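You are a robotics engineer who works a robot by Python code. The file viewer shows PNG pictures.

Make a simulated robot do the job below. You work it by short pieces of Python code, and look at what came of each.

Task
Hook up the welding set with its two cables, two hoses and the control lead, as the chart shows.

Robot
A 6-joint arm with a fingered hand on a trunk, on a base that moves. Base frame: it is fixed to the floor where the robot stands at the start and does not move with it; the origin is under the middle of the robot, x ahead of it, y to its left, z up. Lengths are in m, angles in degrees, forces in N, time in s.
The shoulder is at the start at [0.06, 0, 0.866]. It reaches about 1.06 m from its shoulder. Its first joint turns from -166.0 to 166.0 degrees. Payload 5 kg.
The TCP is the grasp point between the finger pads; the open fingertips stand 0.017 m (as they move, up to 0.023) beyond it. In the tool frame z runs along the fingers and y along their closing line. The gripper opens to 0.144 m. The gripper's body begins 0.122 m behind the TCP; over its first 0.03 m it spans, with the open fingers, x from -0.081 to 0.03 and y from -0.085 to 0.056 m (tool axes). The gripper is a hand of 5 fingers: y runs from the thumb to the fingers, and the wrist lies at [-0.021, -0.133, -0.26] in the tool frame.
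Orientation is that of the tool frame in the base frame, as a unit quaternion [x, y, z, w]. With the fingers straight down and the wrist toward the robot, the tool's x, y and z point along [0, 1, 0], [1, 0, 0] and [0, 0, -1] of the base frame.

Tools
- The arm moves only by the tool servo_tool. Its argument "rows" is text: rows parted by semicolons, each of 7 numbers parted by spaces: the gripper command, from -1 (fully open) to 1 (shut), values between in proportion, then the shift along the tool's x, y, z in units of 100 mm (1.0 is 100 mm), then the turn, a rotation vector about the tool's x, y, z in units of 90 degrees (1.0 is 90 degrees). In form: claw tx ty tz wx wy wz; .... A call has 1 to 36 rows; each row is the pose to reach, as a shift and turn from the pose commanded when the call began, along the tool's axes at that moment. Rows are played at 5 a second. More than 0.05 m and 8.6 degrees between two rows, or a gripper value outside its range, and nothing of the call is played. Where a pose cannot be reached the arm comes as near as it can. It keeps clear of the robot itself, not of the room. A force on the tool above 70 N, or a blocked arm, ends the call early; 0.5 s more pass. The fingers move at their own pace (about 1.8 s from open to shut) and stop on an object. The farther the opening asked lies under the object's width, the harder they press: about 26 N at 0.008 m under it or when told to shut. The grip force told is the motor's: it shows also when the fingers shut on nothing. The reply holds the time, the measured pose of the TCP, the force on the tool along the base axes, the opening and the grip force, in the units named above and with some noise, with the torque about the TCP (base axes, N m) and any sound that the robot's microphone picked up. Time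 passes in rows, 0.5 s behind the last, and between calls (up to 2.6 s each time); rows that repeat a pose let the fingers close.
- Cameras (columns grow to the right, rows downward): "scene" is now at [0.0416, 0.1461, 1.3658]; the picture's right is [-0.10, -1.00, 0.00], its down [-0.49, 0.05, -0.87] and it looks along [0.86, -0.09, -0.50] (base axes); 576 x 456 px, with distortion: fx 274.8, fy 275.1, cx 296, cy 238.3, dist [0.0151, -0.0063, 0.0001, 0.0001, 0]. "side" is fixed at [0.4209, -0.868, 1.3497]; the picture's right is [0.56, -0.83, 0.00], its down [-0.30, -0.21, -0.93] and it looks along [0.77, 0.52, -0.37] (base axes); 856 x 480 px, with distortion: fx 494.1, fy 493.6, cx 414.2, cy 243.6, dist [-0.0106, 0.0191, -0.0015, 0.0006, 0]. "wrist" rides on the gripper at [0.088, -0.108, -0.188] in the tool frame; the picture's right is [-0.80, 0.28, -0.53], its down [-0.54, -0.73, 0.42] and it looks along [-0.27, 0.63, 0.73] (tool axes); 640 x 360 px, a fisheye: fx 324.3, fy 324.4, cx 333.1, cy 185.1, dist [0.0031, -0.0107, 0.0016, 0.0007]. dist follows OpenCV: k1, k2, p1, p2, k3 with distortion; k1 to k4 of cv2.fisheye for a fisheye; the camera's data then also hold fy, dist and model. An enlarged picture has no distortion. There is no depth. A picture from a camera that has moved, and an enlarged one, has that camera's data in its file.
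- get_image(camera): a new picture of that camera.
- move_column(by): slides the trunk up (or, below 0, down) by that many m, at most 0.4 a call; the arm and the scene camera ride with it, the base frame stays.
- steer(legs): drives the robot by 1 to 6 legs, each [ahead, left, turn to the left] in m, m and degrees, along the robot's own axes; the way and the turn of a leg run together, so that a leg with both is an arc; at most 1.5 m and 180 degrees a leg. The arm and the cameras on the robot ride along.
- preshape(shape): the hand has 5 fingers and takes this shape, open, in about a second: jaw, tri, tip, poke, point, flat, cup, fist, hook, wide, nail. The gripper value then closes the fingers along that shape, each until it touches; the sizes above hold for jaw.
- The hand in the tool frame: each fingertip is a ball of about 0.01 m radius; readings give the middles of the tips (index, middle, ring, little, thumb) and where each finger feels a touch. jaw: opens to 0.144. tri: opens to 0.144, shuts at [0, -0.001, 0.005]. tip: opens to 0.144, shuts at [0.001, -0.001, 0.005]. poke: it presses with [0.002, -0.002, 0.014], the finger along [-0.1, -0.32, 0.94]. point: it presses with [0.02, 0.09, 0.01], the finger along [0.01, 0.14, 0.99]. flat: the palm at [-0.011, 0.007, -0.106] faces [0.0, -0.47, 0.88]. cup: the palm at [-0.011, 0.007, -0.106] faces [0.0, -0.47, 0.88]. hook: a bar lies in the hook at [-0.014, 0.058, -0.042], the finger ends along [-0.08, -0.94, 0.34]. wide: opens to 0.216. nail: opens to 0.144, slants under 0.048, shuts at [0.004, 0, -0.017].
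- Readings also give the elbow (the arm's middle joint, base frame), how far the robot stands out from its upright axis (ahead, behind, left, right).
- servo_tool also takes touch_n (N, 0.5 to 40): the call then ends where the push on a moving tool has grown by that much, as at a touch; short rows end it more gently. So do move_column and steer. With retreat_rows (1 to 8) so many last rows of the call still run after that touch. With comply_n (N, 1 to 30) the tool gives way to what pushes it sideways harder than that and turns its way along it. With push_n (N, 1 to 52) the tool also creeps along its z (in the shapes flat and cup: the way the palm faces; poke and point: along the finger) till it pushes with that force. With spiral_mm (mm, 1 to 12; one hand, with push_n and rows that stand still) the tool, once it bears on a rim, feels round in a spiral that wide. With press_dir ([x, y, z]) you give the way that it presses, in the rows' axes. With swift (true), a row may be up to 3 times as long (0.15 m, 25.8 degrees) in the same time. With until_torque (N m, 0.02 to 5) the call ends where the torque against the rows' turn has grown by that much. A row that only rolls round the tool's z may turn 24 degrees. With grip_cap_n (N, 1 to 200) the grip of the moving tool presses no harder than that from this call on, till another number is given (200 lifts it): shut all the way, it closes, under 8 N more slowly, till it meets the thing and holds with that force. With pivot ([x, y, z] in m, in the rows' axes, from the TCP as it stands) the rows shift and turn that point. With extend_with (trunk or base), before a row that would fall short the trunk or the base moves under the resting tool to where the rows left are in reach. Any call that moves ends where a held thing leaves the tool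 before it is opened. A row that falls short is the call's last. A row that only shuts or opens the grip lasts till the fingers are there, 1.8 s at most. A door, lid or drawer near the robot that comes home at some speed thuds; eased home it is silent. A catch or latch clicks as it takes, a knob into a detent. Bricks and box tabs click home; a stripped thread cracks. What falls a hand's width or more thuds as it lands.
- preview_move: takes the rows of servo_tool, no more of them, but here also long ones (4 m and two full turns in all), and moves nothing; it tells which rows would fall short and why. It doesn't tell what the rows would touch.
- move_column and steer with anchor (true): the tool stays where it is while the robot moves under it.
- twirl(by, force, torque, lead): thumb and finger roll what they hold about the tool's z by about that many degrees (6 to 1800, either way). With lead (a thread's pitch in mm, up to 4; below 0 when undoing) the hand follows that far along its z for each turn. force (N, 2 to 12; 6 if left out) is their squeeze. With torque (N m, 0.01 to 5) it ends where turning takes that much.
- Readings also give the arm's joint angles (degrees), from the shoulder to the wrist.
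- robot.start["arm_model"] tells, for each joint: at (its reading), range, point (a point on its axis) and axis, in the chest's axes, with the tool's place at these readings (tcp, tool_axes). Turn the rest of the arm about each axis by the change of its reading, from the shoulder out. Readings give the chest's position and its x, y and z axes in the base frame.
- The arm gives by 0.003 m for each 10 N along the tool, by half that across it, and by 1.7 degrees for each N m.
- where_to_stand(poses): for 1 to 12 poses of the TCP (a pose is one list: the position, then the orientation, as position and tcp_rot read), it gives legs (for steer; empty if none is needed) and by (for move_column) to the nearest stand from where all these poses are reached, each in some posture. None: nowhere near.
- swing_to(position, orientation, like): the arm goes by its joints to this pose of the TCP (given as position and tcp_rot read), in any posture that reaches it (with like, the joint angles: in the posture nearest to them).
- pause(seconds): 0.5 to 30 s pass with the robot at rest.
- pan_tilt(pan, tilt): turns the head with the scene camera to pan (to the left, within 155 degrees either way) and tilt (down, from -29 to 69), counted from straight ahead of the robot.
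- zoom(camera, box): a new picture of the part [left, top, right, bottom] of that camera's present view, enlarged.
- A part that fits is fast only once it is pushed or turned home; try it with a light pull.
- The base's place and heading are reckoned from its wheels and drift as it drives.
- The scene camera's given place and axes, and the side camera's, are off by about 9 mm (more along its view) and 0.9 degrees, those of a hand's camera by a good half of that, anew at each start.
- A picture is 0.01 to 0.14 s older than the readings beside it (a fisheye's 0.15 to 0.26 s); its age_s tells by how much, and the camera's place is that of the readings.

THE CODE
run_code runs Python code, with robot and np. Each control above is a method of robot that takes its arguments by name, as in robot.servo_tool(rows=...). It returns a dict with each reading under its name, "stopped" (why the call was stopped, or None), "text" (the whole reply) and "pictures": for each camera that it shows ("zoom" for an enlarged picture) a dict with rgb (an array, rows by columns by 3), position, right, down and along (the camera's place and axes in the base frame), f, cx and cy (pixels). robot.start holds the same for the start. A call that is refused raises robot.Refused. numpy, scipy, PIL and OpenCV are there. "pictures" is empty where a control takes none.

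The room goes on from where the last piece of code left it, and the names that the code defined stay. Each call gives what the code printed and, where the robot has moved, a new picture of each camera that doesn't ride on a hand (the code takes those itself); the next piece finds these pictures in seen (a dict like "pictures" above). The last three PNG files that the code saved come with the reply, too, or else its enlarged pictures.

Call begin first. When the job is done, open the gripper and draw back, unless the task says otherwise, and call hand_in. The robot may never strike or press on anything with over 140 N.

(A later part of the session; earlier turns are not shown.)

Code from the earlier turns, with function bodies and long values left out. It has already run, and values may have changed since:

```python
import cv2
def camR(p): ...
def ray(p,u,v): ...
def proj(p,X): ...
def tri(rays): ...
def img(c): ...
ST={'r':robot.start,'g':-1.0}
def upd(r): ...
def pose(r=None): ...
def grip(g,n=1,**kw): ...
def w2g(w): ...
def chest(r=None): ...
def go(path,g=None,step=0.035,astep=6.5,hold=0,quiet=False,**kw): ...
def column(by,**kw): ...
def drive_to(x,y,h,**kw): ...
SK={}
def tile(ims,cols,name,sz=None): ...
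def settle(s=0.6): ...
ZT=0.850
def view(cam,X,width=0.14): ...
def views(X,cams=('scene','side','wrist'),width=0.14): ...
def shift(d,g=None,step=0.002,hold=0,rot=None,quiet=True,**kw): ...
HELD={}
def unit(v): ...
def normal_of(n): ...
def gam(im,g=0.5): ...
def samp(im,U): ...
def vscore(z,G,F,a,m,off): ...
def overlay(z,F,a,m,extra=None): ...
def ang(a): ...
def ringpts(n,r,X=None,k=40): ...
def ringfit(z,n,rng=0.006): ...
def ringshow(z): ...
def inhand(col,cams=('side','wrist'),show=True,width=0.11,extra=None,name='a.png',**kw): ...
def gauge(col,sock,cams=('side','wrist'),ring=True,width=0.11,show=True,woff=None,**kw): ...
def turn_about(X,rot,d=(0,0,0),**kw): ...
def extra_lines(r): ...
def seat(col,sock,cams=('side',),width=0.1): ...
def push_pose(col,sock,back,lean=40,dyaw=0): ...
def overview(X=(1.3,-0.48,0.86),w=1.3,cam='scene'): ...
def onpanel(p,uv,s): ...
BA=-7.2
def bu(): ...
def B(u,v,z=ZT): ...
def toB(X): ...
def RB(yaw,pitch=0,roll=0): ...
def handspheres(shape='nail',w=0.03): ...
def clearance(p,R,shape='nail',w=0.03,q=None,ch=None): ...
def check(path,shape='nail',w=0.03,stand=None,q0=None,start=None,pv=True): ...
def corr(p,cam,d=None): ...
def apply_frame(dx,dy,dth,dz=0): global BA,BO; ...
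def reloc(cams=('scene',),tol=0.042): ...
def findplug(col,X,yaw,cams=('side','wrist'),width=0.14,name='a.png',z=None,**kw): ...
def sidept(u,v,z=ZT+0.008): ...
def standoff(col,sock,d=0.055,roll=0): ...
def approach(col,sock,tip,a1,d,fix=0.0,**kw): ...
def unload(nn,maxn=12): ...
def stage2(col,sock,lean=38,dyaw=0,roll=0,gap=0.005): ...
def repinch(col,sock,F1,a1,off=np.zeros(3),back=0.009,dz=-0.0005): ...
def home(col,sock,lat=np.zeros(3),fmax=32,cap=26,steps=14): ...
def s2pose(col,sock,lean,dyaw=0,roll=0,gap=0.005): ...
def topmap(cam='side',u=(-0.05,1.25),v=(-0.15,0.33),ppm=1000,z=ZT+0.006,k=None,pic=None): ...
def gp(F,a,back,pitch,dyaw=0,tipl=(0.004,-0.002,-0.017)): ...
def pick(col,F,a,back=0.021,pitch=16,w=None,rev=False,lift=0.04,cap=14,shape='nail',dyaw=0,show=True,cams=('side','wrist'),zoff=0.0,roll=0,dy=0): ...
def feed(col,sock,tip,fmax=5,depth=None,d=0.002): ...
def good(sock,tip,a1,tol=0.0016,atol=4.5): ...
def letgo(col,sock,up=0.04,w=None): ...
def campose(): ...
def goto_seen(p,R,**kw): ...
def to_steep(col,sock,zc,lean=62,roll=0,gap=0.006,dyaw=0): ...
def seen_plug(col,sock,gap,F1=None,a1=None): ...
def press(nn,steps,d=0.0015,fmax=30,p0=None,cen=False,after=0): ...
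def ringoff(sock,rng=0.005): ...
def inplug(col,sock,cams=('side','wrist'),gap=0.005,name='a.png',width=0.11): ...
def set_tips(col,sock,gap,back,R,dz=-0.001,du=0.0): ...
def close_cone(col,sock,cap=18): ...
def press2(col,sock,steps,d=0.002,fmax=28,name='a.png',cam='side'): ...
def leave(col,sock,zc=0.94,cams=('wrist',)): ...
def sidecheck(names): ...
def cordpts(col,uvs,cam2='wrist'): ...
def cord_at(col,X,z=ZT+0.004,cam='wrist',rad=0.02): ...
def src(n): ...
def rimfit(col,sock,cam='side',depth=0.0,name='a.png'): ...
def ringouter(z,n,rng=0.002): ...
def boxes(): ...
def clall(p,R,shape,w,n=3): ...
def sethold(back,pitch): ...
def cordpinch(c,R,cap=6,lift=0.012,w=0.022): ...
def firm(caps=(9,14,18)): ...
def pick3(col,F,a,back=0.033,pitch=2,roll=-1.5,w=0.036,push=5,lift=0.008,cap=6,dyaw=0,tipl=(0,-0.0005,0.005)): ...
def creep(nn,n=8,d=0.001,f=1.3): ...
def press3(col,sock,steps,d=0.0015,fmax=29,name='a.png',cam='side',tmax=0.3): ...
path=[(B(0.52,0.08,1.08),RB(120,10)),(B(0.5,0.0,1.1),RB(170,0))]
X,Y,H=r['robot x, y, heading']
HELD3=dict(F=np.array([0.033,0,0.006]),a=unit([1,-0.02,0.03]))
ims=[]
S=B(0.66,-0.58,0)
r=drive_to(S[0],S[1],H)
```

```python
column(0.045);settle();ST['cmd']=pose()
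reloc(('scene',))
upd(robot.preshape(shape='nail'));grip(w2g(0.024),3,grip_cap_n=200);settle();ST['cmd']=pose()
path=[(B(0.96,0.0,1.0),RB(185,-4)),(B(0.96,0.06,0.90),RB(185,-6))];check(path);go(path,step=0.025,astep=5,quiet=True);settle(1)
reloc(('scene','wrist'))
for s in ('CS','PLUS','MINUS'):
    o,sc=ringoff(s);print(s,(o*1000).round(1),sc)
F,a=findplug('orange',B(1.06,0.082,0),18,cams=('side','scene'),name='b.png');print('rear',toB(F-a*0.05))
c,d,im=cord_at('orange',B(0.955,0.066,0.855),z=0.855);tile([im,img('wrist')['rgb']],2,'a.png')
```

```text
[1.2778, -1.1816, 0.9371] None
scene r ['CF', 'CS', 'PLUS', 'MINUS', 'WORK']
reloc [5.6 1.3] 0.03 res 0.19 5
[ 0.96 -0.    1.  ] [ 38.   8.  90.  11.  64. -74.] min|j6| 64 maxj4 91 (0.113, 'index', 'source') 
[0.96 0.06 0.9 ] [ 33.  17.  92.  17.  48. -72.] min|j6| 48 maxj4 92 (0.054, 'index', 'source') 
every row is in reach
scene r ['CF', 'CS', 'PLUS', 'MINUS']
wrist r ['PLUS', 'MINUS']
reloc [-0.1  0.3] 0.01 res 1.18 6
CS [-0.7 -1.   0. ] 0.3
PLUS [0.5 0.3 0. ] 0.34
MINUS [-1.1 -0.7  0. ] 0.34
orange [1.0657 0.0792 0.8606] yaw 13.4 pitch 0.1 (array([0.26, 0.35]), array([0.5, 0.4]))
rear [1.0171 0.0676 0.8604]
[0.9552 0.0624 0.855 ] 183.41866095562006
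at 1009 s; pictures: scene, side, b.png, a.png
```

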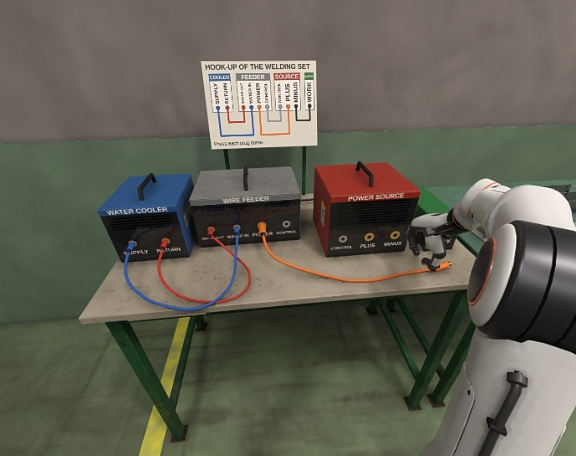

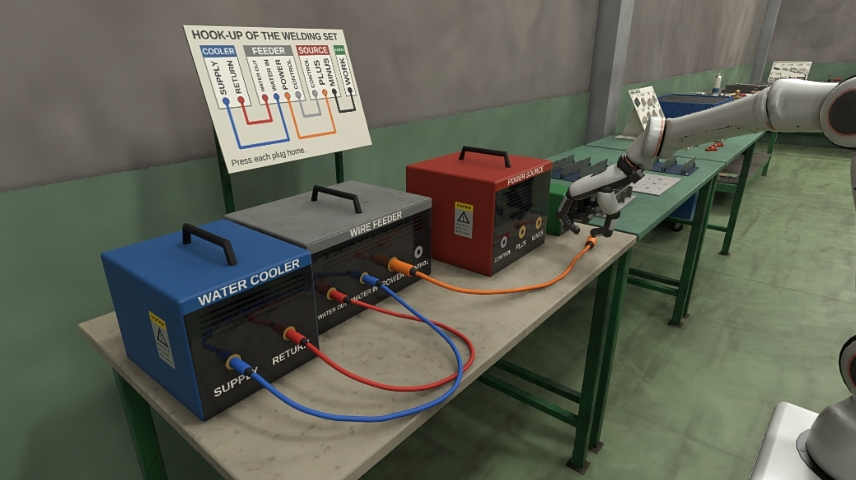

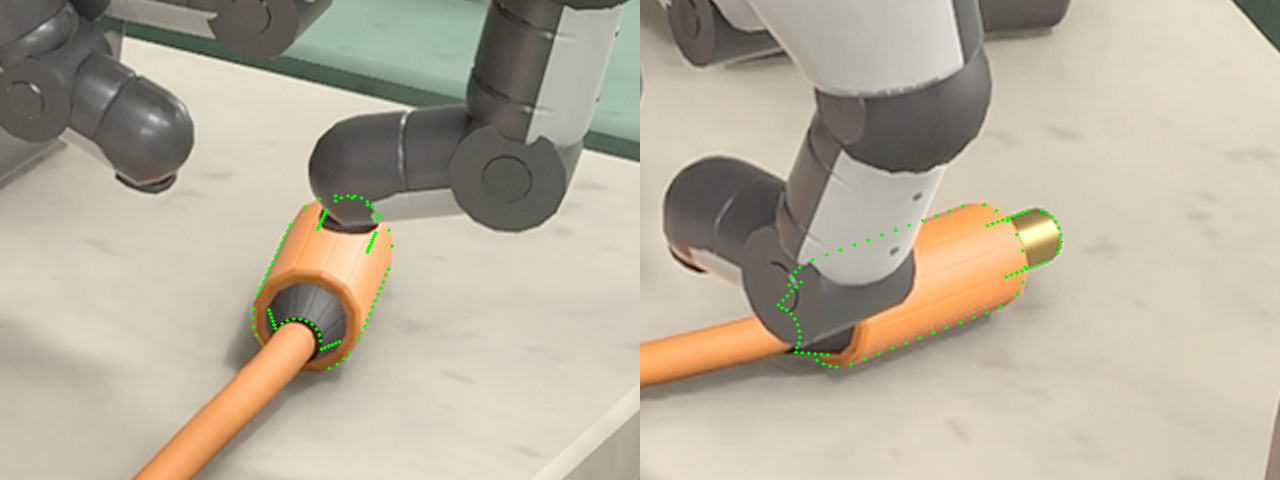

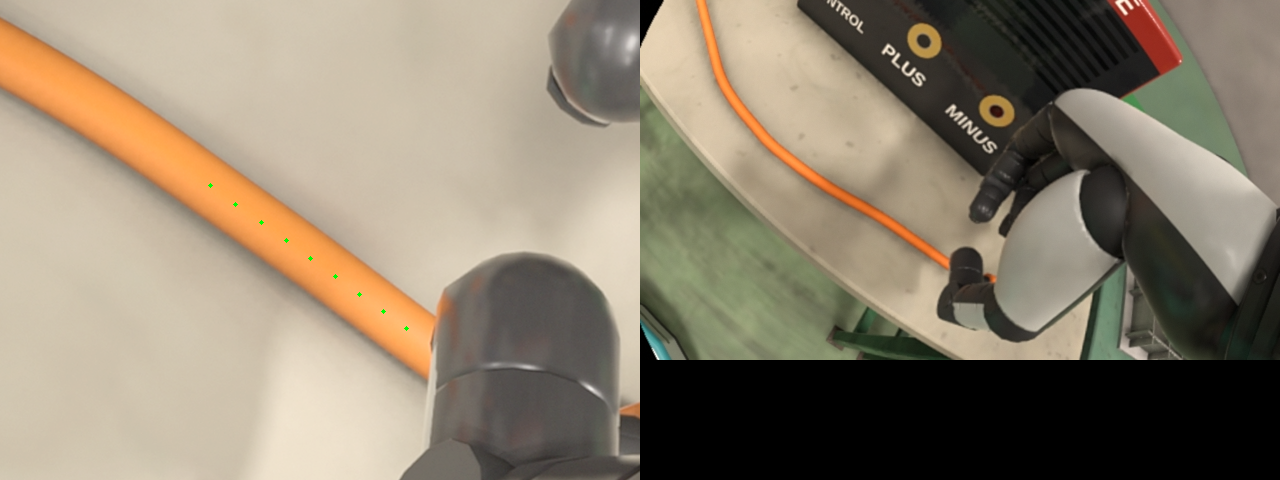

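```python
ok=cordpinch(c,RB(184,-6),cap=9)
ims=[]
if ok:
    p,R=pose();U,V=bu()
    for k in range(3):
        r=shift(np.array([0,0,0.025])-U*0.006,step=0.005,hold=1);r=settle();print(r['mean force'],r['grasp_force'])
        X=pose()[0]+pose()[1].apply([-0.045,0,-0.01]);X[2]-=0.03
        ims+=[gam(view('scene',X,0.25)['rgb'],0.6)]
    ims+=[gam(view('side',X,0.25)['rgb'],0.6)]
    tile(ims,2,'a.png');print(toB(pose()[0]))
```

```text
err [ 0.628  -0.0023  0.3888] [ 0.03 -0.15 -0.19]
down to 0.4 mm [0.31, -0.27, 1.38] [[0.0087, 0.0157, -0.0057], None, None, None, None]
shut 0.0014 5.6 [[0.0113, 0.0035, -0.0054], None, None, None, None]
lifted 0.0003 3.6 [-0.67, -0.16, -0.64] None
[-0.3, -0.07, -0.94] 8.6
[-0.06, -0.2, -0.71] 9.0
[-0.55, -0.27, -1.28] 8.7
[0.9408 0.0666 0.9311]
at 1027 s; pictures: scene, side, a.png
```

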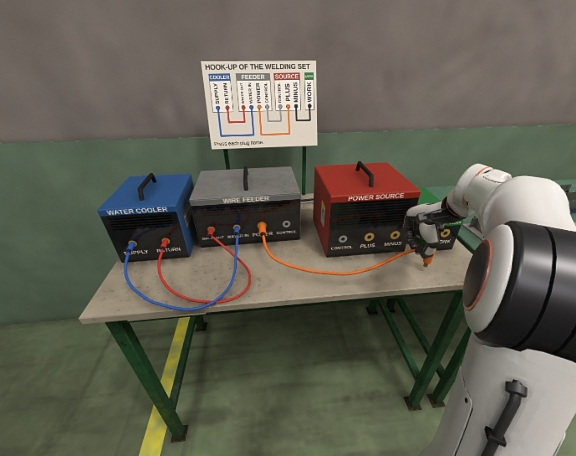

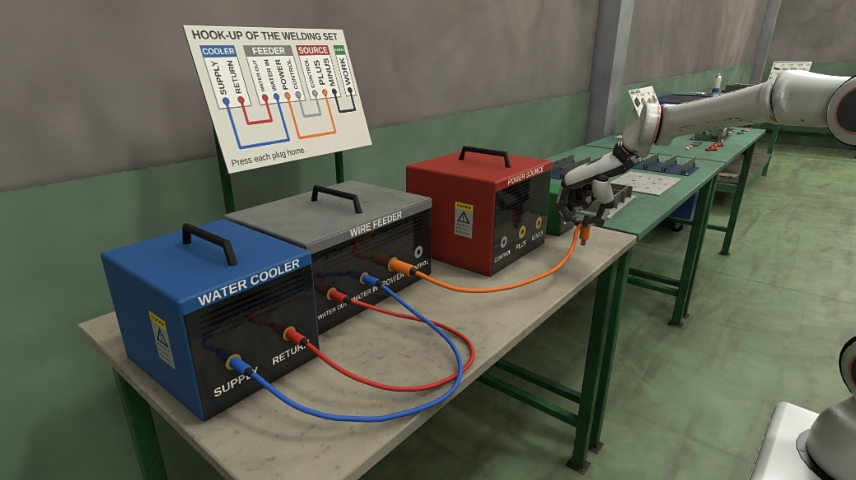

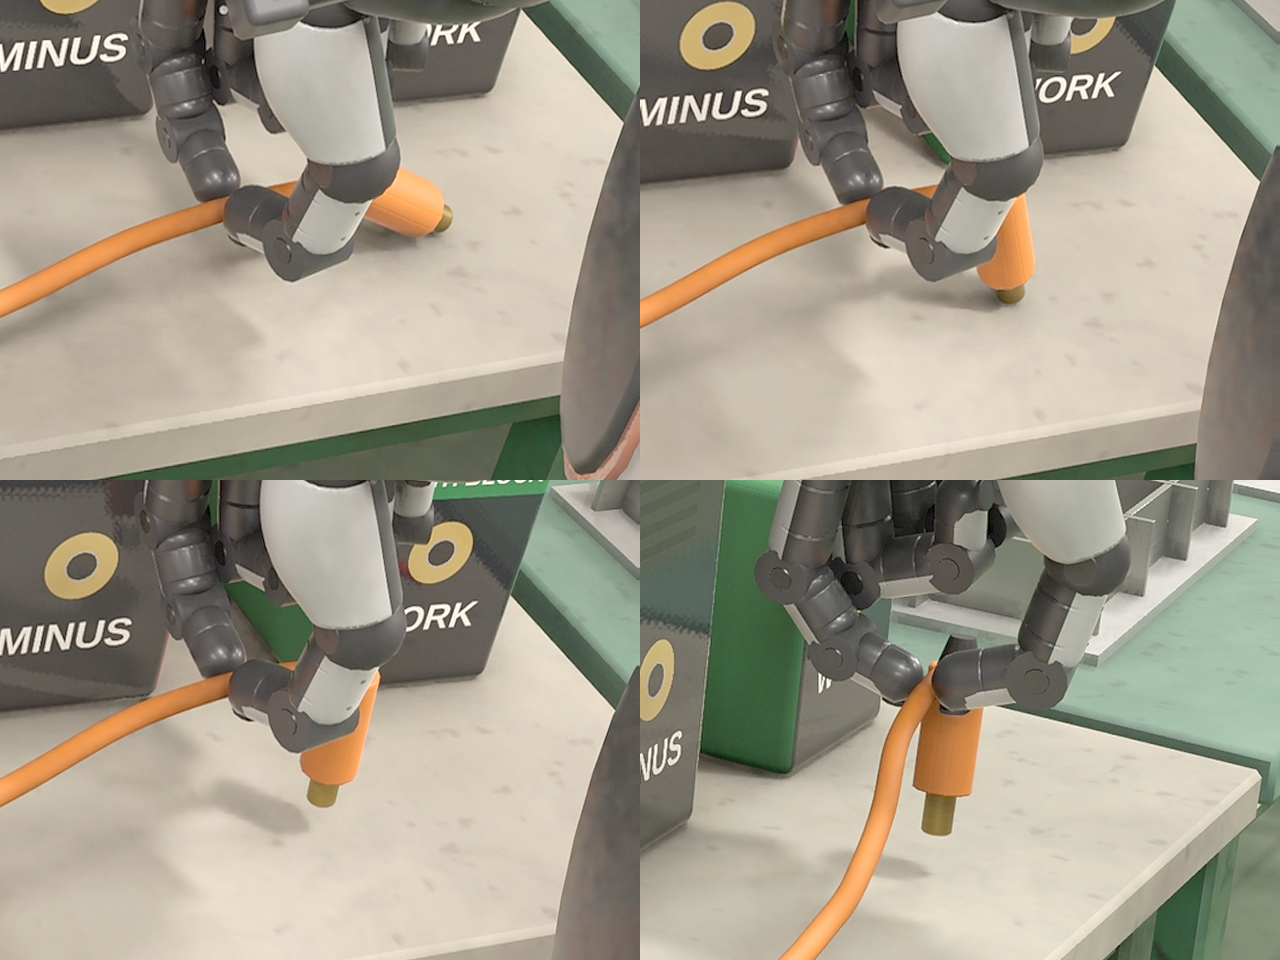

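```python
z1=pose()[0][2]
path=[(B(0.87,0.05,z1),RB(208,-6)),(B(0.765,0.055,z1),RB(236,-6))];check(path)
r=go(path,step=0.008,astep=2.5,touch_n=6,quiet=True);print(r['stopped']);r=settle(2);print(r['mean force'],r['grasp_force'])
X=pose()[0]+pose()[1].apply([-0.055,0,-0.01]);X[2]-=0.04
zs3=views(X,('side','scene'),0.2);tile([gam(z['rgb'],0.6) for z in zs3],2,'a.png')
```

```text
[0.87  0.05  0.931] [ 29.  13.  94.  19.  63. -95.] min|j6| 53 maxj4 94 (0.05, 'palm', 'source') 
[0.765 0.055 0.931] [  21.   16.   91.   17.   78. -117.] min|j6| 66 maxj4 93 (0.037, 'curled', 'source') 
every row is in reach
None
[0.26, -0.41, -1.06] 9.0
at 1040 s; pictures: scene, side, a.png
```

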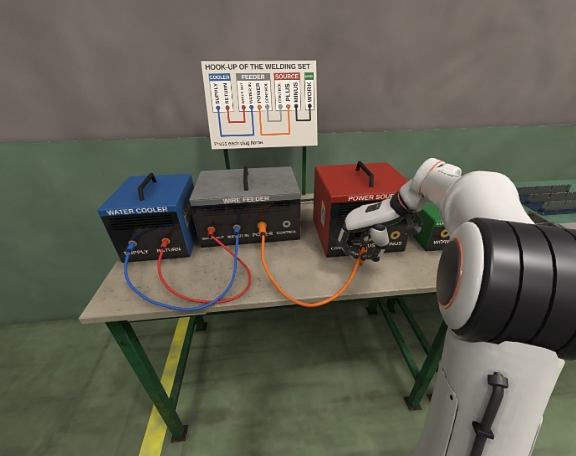

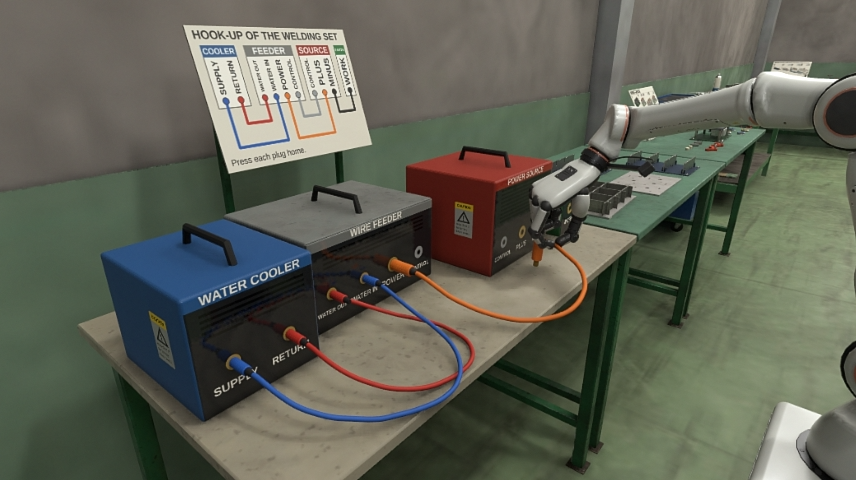

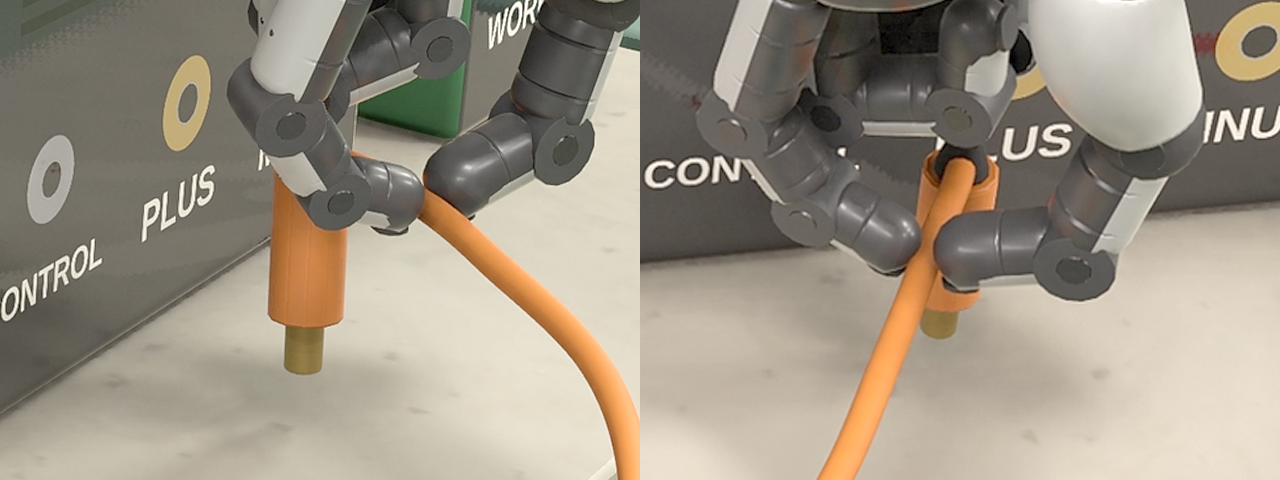

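```python
tp,res=tri([ray(zs3[0],303,368),ray(zs3[1],938-640,327)])[:2];print(toB(tp),res,toB(pose()[0]))
def laydown(tp,land,yaw,Lt=0.068,r=0.012,extra=0.003,dry=False):
    """tp: tip of the hanging plug now; land: (u,v) for the tip; yaw: bench direction of the pin afterwards"""
    settle();ST['cmd']=pose();p,R=pose();U,V=bu();dirv=U*np.cos(np.radians(yaw))+V*np.sin(np.radians(yaw))
    d=B(land[0],land[1],ZT)-tp;pa=p+d+[0,0,max(0.008,min(0.012,-d[2]))];pb=p+d+[0,0,-0.001]
    path=[(pa,R),(pb,R)]
    for th in(14,28,43,58,72,84):
        s=Lt*np.sin(np.radians(th))+extra*th/84;h=max(Lt*np.cos(np.radians(th)),0)+r*(th/84)**2*0.45
        path.append((pb-dirv*s+[0,0,h-Lt],R))
    check([path[0],path[1],path[-1]])
    if dry: return path
    r_=go(path[:1],step=0.005,quiet=True,touch_n=6);print(r_['stopped']);settle(1.5)
    r_=go(path[1:],step=0.004,quiet=True,touch_n=6);print(r_['stopped']);settle();print(toB(pose()[0]))
path=laydown(tp,(0.795,0.122),108,dry=True)
```

```text
[0.7944 0.1045 0.8653] [0.002970509897042268, 0.0029705098970423545] [0.7647 0.0565 0.9319]
[0.765 0.074 0.929] [  21.   19.   87.   17.   79. -116.] min|j6| 79 maxj4 87 (0.017, 'curled', 'source') 
[0.765 0.074 0.916] [  21.   19.   88.   18.   77. -117.] min|j6| 77 maxj4 88 (0.017, 'curled', 'source') 
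[0.787 0.007 0.86 ] [  26.   14.  103.   23.   72. -127.] min|j6| 72 maxj4 103 (0.04, 'curled', 'source') 
every row is in reach
at 1043 s; pictures: scene, side
```

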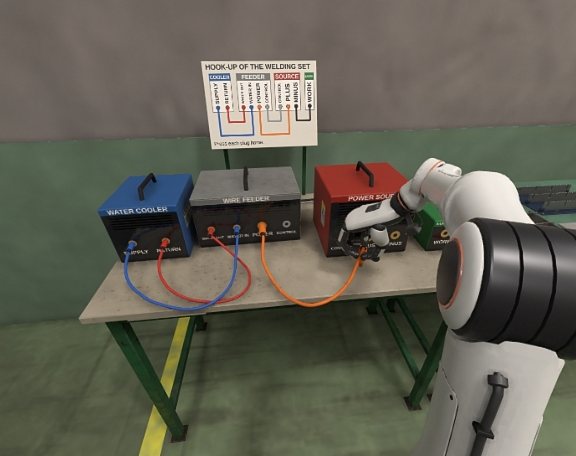

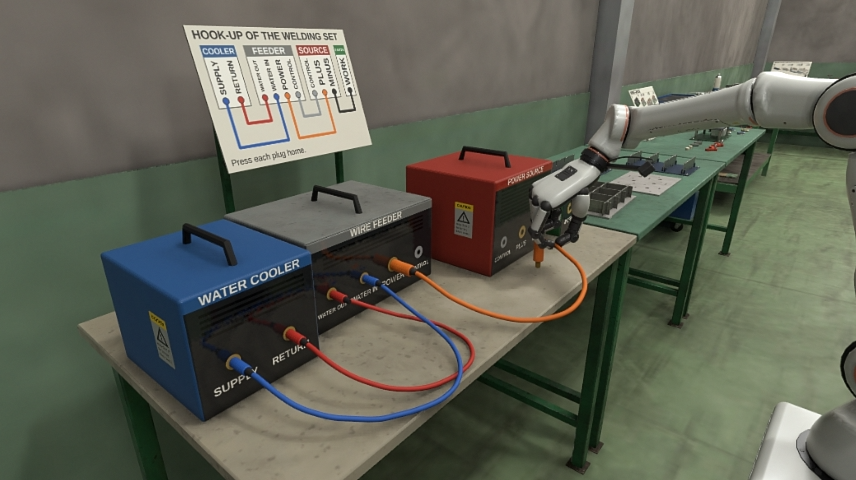

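```python
laydown(tp,(0.795,0.126),106)
r=settle(4);f=np.array(r['mean force']);print(f@U,f@V,f[2],r['torque'])
X=B(0.80,0.06,ZT+0.012)
tile([gam(z['rgb'],0.6) for z in views(X,('side','scene'),0.25)],2,'a.png')
```

```text
[0.765 0.078 0.929] [  21.   19.   86.   16.   79. -116.] min|j6| 79 maxj4 86 (0.013, 'curled', 'source') 
[0.765 0.078 0.916] [  21.   20.   87.   18.   77. -117.] min|j6| 77 maxj4 87 (0.013, 'curled', 'source') 
[0.785 0.01  0.86 ] [  26.   14.  103.   23.   72. -126.] min|j6| 72 maxj4 103 (0.036, 'curled', 'source') 
every row is in reach
None
None
[0.7839 0.01   0.8597]
0.037111479130552356 -0.05588146487649171 -0.41 [0.0, -0.02, -0.07]
at 1061 s; pictures: scene, side, a.png
```

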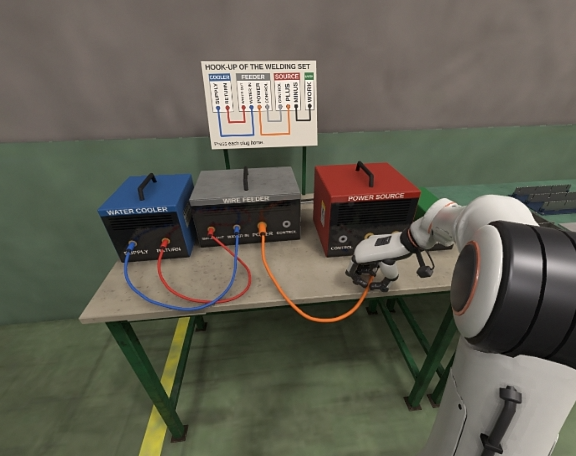

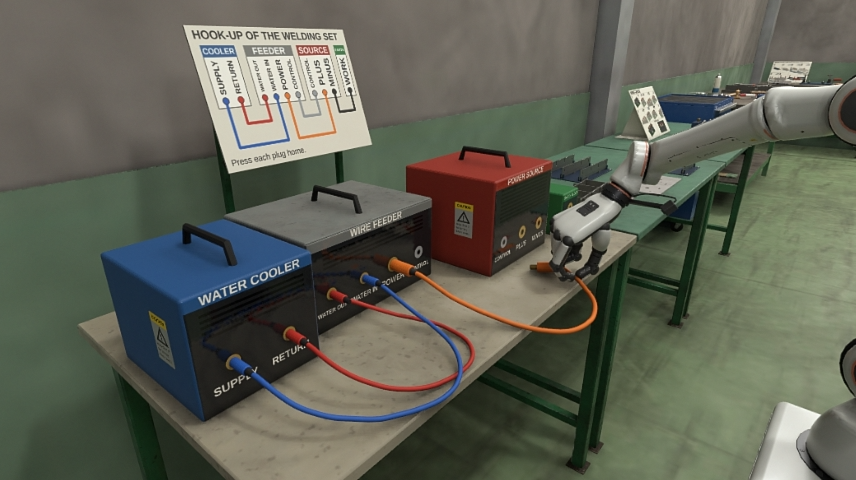

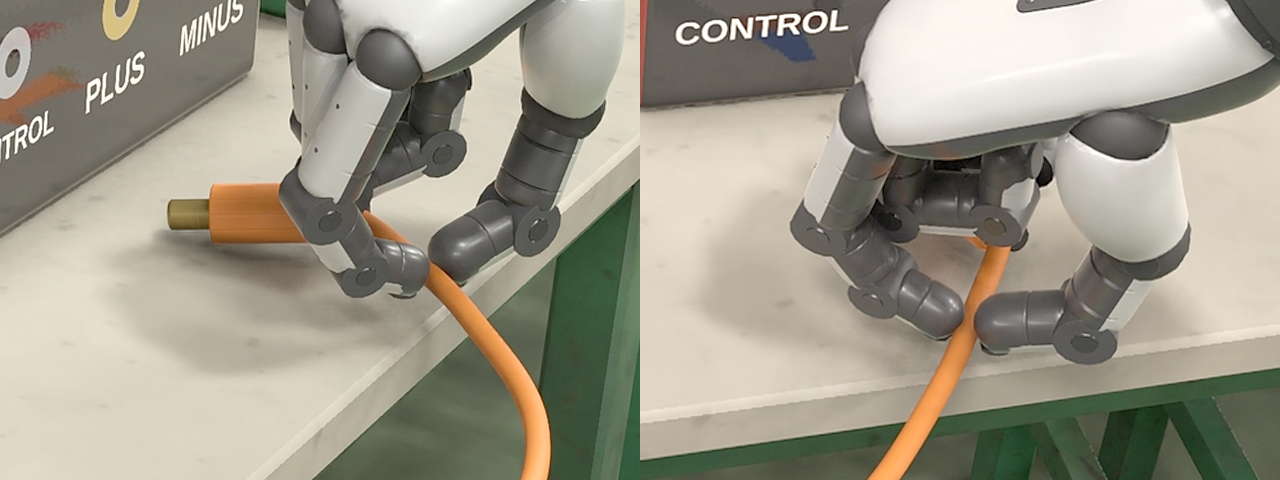

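```python
r=shift([0,0,-0.012],step=0.003,touch_n=2.5);print(r['stopped'])
r=grip(w2g(0.014),2,grip_cap_n=200);settle(1);i0=gam(view('side',X,0.25)['rgb'],0.6)
r=grip(w2g(0.028),2);settle(1)
r=shift([0,0,0.075],step=0.008);settle(1)
tile([i0]+[gam(z['rgb'],0.6) for z in views(X,('side','scene'),0.25)],2,'a.png')
```

```text
None
at 1070 s; pictures: scene, side, a.png
```

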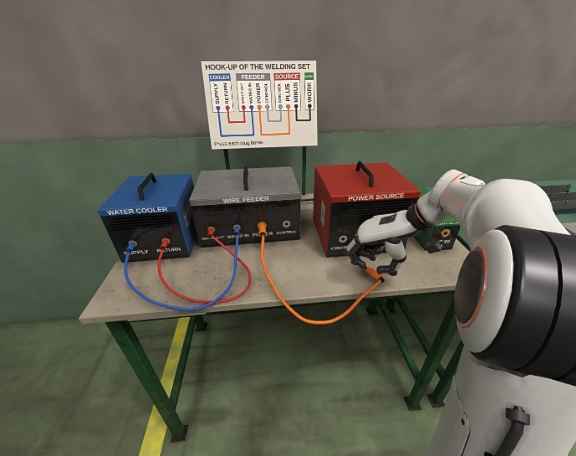

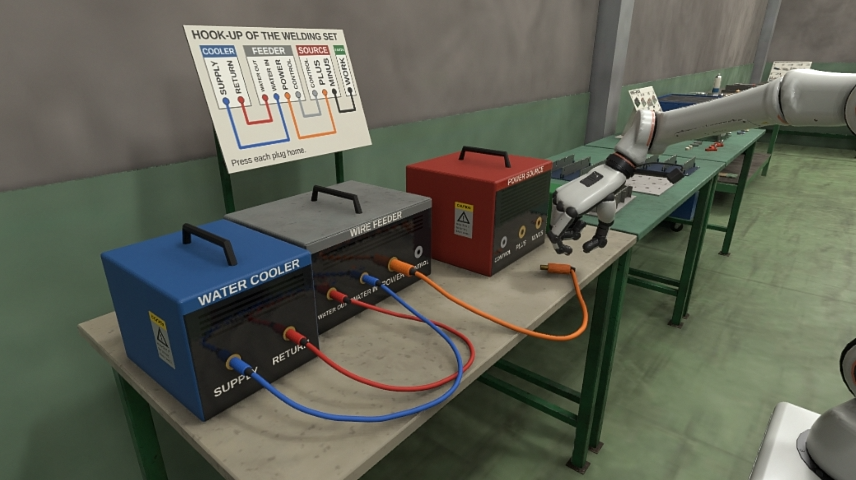

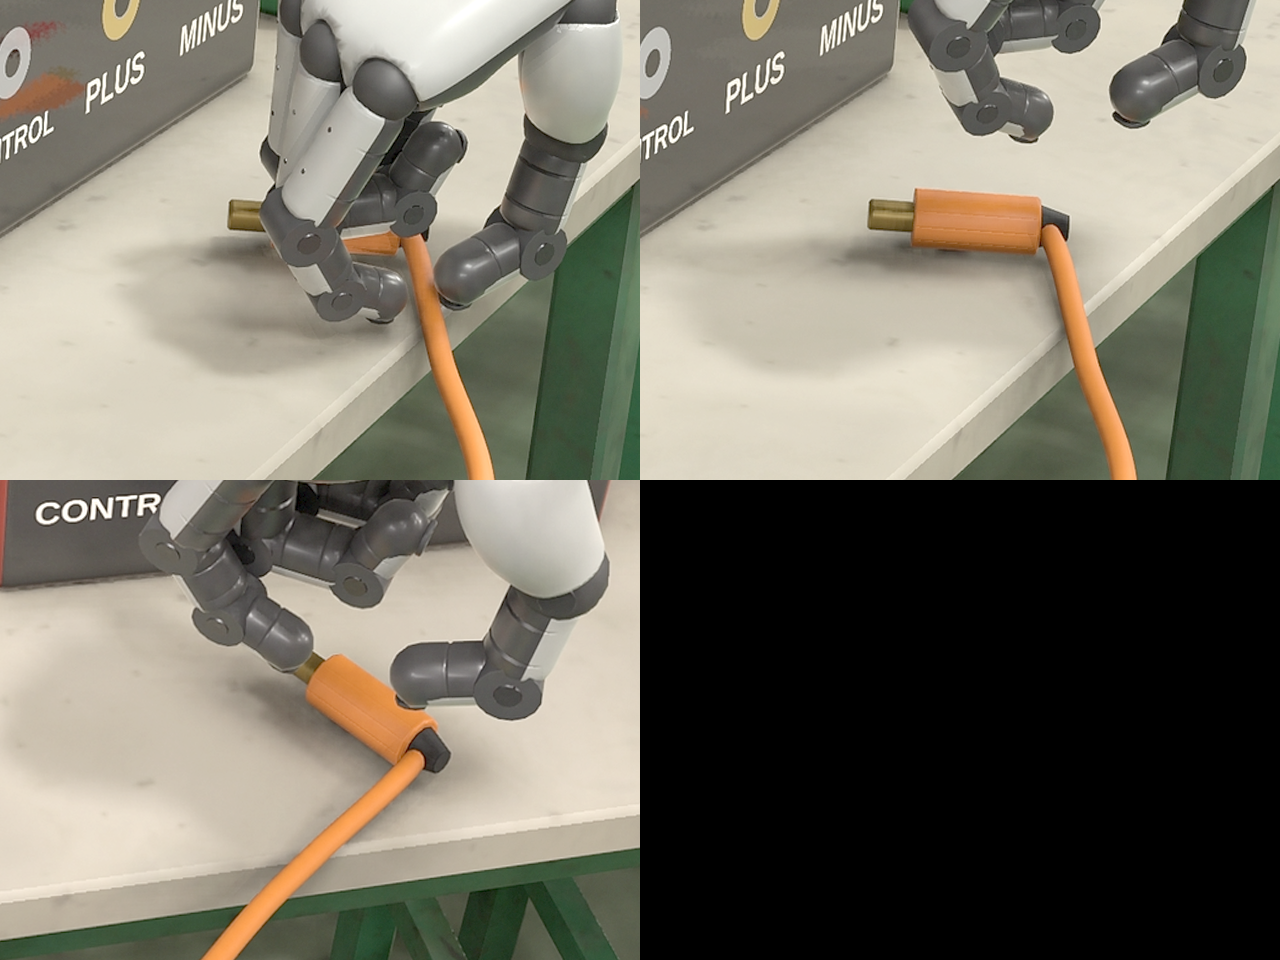

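```python
F,a=findplug('orange',B(0.822,0.07,0),112,cams=('side','scene'),name=None,flat=False)
shift([0,0,0.02],step=0.01);upd(robot.preshape(shape='tri'));grip(w2g(0.036),3);settle();ST['cmd']=pose()
pg,Rg=gp(F,a,0.034,4,tipl=(0,-0.0005,0.005))
path=[(B(0.81,0.04,0.95),RB(170,0)),(pg+[0,0,0.06],Rg)];check(path+[(pg,Rg)],'tri',0.036)
go(path,step=0.02,astep=5,quiet=True);settle(1)
F,a=findplug('orange',F-a*0.025,np.degrees(np.arctan2(a[1],a[0]))-BA,flat=False)
```

```text
orange [0.8108 0.0852 0.8608] yaw 118.4 pitch 0.7 (array([0.53, 0.34]), array([0.1, 0.1]))
[0.81 0.04 0.95] [ 18.   1. 106.  -2.  43. -26.] min|j6| 43 maxj4 106 (0.073, 'index', 'source') 
[0.828 0.055 0.927] [  7.   7. 103. -51.  58.  58.] min|j6| 41 maxj4 107 (0.069, 'index', 'source') 
[0.828 0.055 0.867] [  7.  10. 108. -54.  50.  67.] min|j6| 50 maxj4 108 (0.063, 'curled', 'table') 
every row is in reach
orange [0.8125 0.0815 0.8613] yaw 118.5 pitch 0.8 (array([0.54, 0.48]), array([-4. ,  0.1]))
at 1082 s; pictures: scene, side, a.png
```

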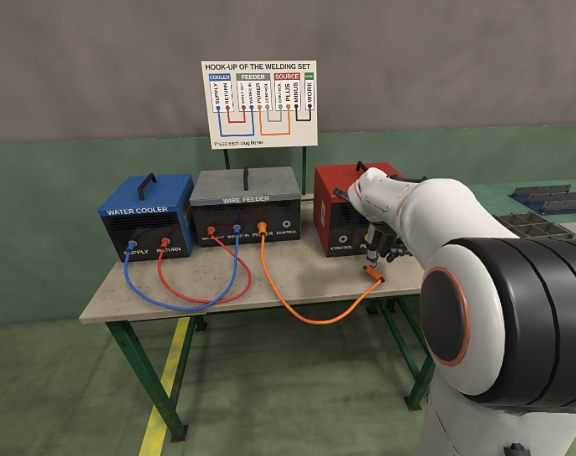

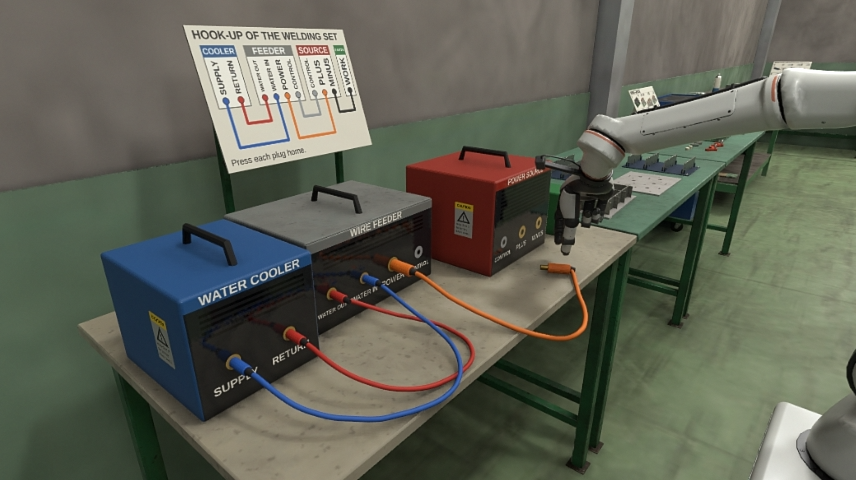

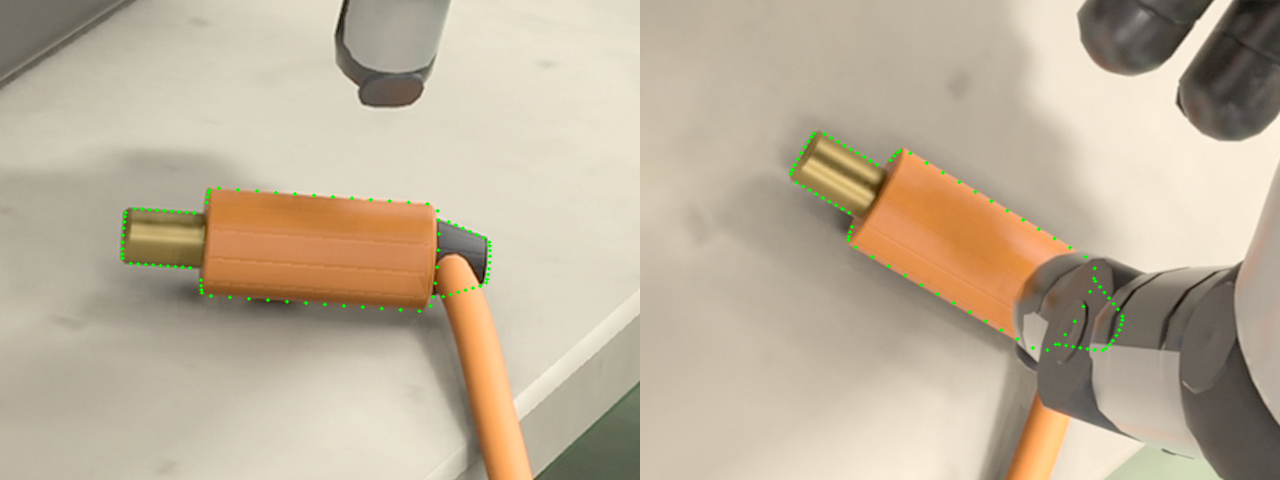

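```python
ok=pick3('orange',F,a,back=0.0335,pitch=4)
if ok:
    firm((10,16,22))
    inhand('orange',show=False,width=0.13);tile(HELD['ims']+[HELD['i0']],2,'a.png');print(ST['r']['fingertips'])
    for roll in (5,15,25,35): print(roll,clall(*standoff('orange','PLUS',-0.016,roll),'tri',0.024))
```

```text
err [-0.663  -0.4443  1.0008] [0.04 0.17 0.28]
down to 0.5 mm [0.04, -0.23, -0.36] None
shut 0.02 5.7 [[0.0133, 0.0115, 0.0044], [-0.014, 0.0119, 0.01], None, None, [0.0018, -0.0171, 0.0082]] [[0.0113, 0.0183, 0.005], [-0.0112, 0.0182, 0.0057], [-0.0358, -0.0085, -0.0922], [-0.0517, -0.0074, -0.099], [-0.0002, -0.0219, 0.0038]] [-0.3, -0.6, 5.8] 0.20083235883883166
lifted 0.02 6.0 [0.07, -0.09, -0.65] [[0.0122, 0.0118, 0.0047], [-0.0126, 0.0098, 0.006], None, None, [0.0001, -0.0127, 0.0042]]
10 0.0189 9.2 [[0.012, 0.0109, 0.0052], [-0.0123, 0.0098, 0.0063], None, None, [-0.0001, -0.0134, 0.0036]]
16 0.0183 15.7 [[0.0127, 0.0109, 0.0043], [-0.0117, 0.0099, 0.0052], None, None, [-0.0003, -0.0129, 0.0041]]
22 0.0174 22.0 [[0.0129, 0.0112, 0.0047], [-0.0126, 0.0094, 0.0062], None, None, [0.0003, -0.0131, 0.0037]]
in hand [0.0313 0.0016 0.009 ] [0.9979 0.0193 0.0621] world [ 1.52   -0.5485  0.8661] yaw 110.6 pitch 0.2 (array([0.47, 0.47]), array([-4. , -0.4]))
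[[0.0114, 0.0181, 0.0046], [-0.0133, 0.0174, 0.0055], [-0.0363, -0.0056, -0.093], [-0.0522, -0.0081, -0.0993], [-0.0002, -0.0217, 0.0037]]
5 [(6, 'index', 'source'), (61, 'camera', 'source handle'), (65, 'index', 'table')]
15 [(6, 'index', 'source'), (31, 'camera', 'source handle'), (61, 'index', 'table')]
25 [(6, 'index', 'source'), (15, 'camera', 'source handle'), (58, 'index', 'table')]
35 [(6, 'index', 'source'), (17, 'camera', 'source handle'), (54, 'index', 'table')]
at 1096 s; pictures: scene, side, a.png
```

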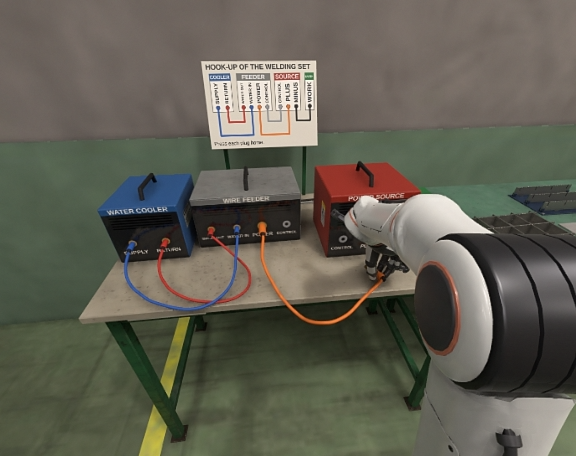

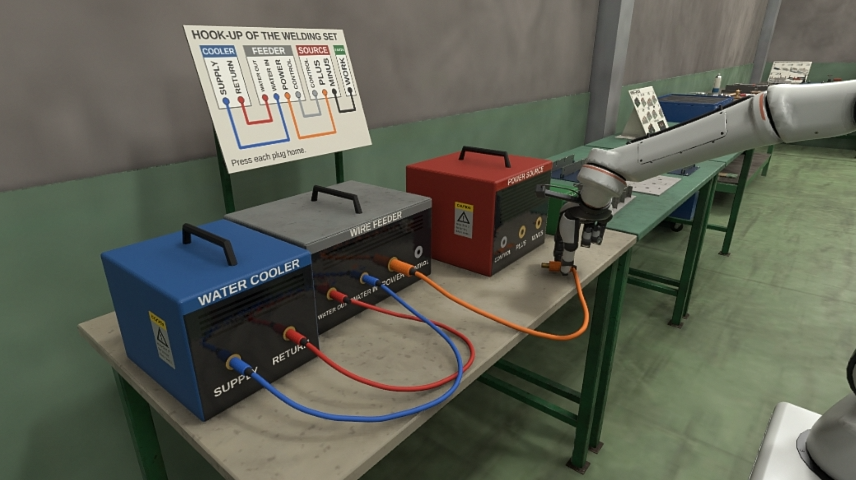

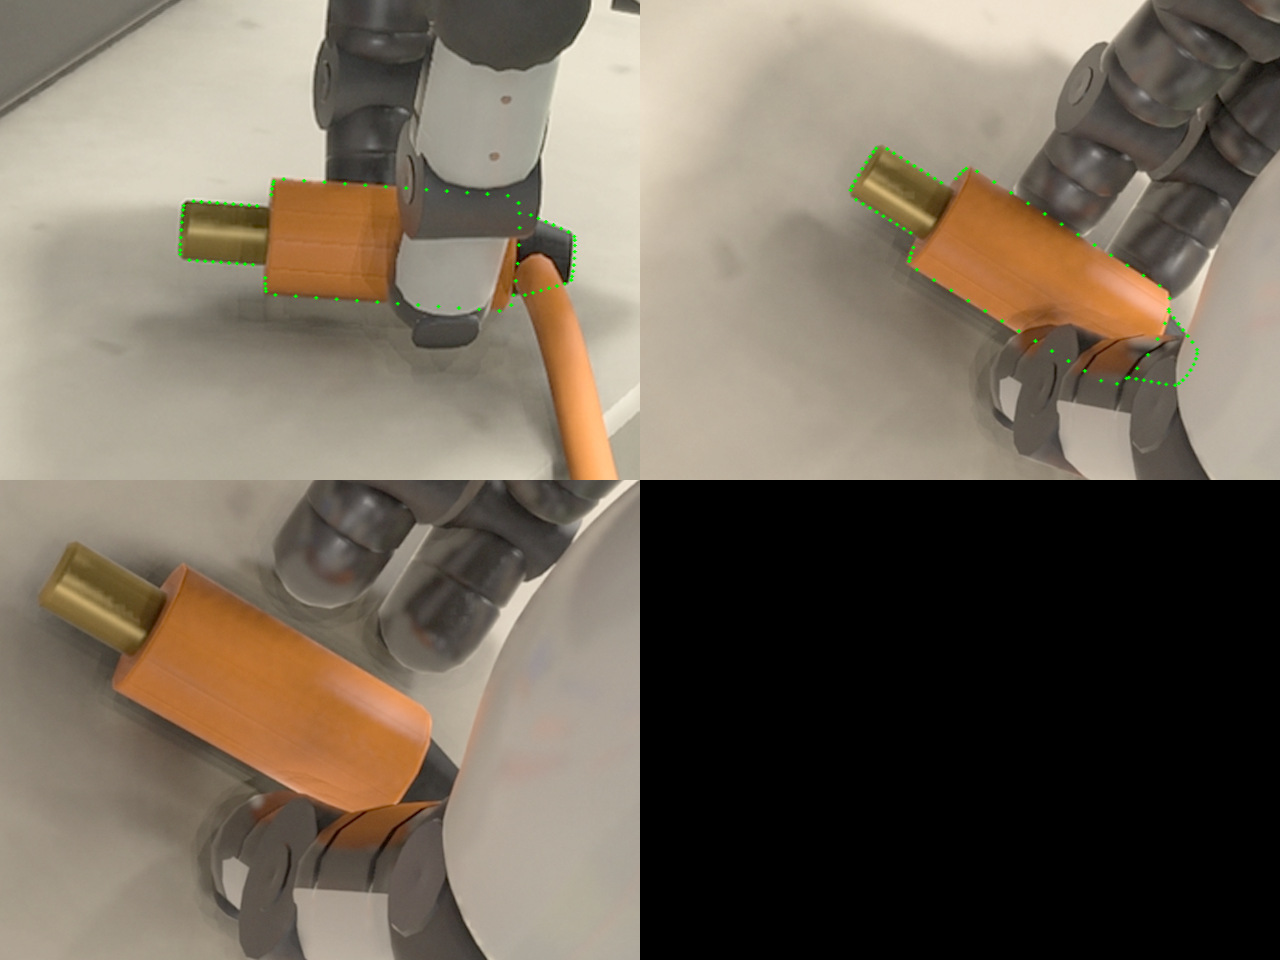

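```python
ps,Rs=standoff('orange','PLUS',0.052,roll=12)
p,R=pose();path=[(p+[0,0,0.05],R),(ps,Rs)];check(path+[standoff('orange','PLUS',-0.012,roll=12)],'tri',0.024)
r=go(path,step=0.008,astep=3,quiet=True,touch_n=8);st=r['stopped'];r=settle(1);print(st,r['grasp_force'],r.get('touch'),r['mean force'],r['torque'])
tip,a1=gauge('orange','PLUS',width=0.13)
```

```text
[0.829 0.052 0.923] [  6.   6. 105. -53.  57.  60.] min|j6| 53 maxj4 107 (0.08, 'index', 'source') 
[0.838 0.071 0.931] [  9.  18.  84. -49.  84.  62.] min|j6| 63 maxj4 100 (0.049, 'camera', 'source') 
[0.837 0.135 0.931] [  8.  30.  68. -51.  90.  58.] min|j6| 86 maxj4 79 (0.01, 'index', 'source') 
every row is in reach
None 21.8 [[0.0126, 0.011, 0.005], [-0.0125, 0.0101, 0.0067], None, None, [0.0, -0.0121, 0.0044]] [0.19, 0.34, -0.79] [-0.03, 0.01, 0.03]
ring [-1.  -3.3 -0.7] 0.37
tip-socket (right,in,up) mm [  1.  -46.   -0.9] yaw err -1.3 pitch -1.2 hand [0.0333 0.0012 0.0105] [0.9957 0.0418 0.0825] (array([0.35, 0.43]), array([-0.6, -0.2]))
at 1102 s; pictures: scene, side, a.png
```

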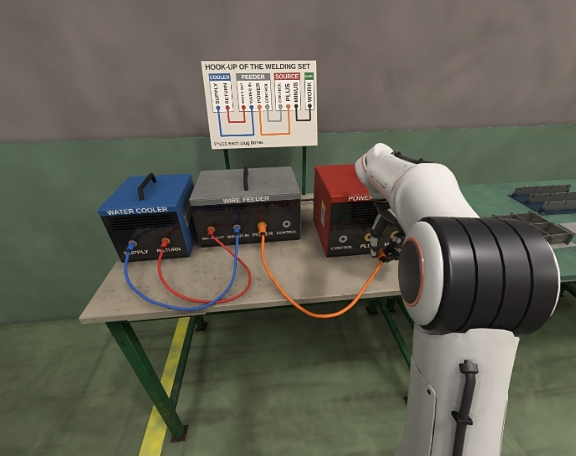

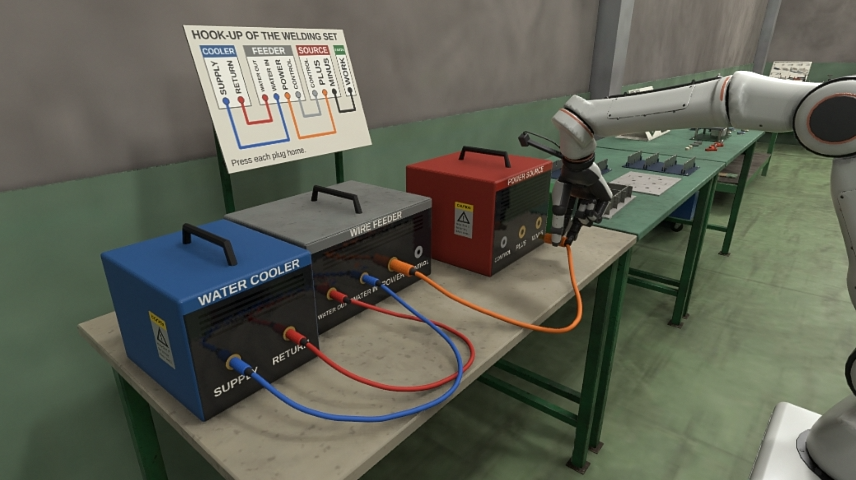

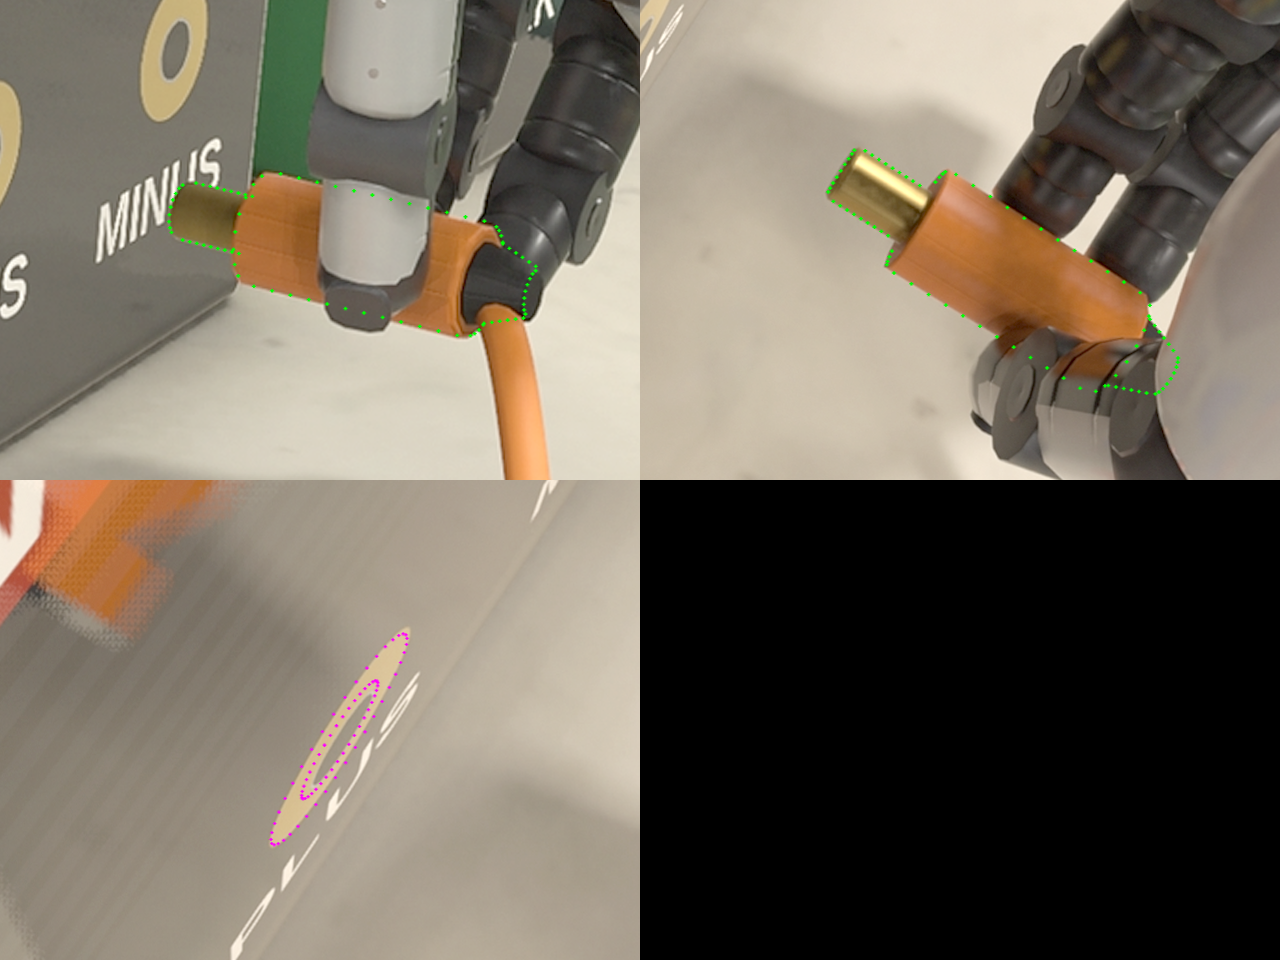

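```python
nn=normal_of('PLUS');uu=np.cross(nn,[0,0,1.])
tip,a1=approach('orange','PLUS',tip,a1,0.043,fix=0.7,show=False,width=0.13)
r=shift(SK['PLUS']-nn*0.005-tip,step=0.004,hold=2,touch_n=5);print(r['stopped']);settle()
x,f=creep(nn,8)
du,dz=rimfit('orange','PLUS')
```

```text
ring [-1.4 -4.4 -0.9] 0.38
tip-socket (right,in,up) mm [ -0.9 -43.5   1.9] yaw err 1.0 pitch 1.4 hand [0.0311 0.0015 0.0105] [0.9982 0.0156 0.0577] (array([0.36, 0.43]), array([-0.9, -0.4]))
None
crept 5.0 mm, force 1.9
ring [-0.2  0.3 -0.3] 0.26 pin right 0.7 up -0.5 score 0.96
at 1112 s; pictures: scene, side, a.png
```

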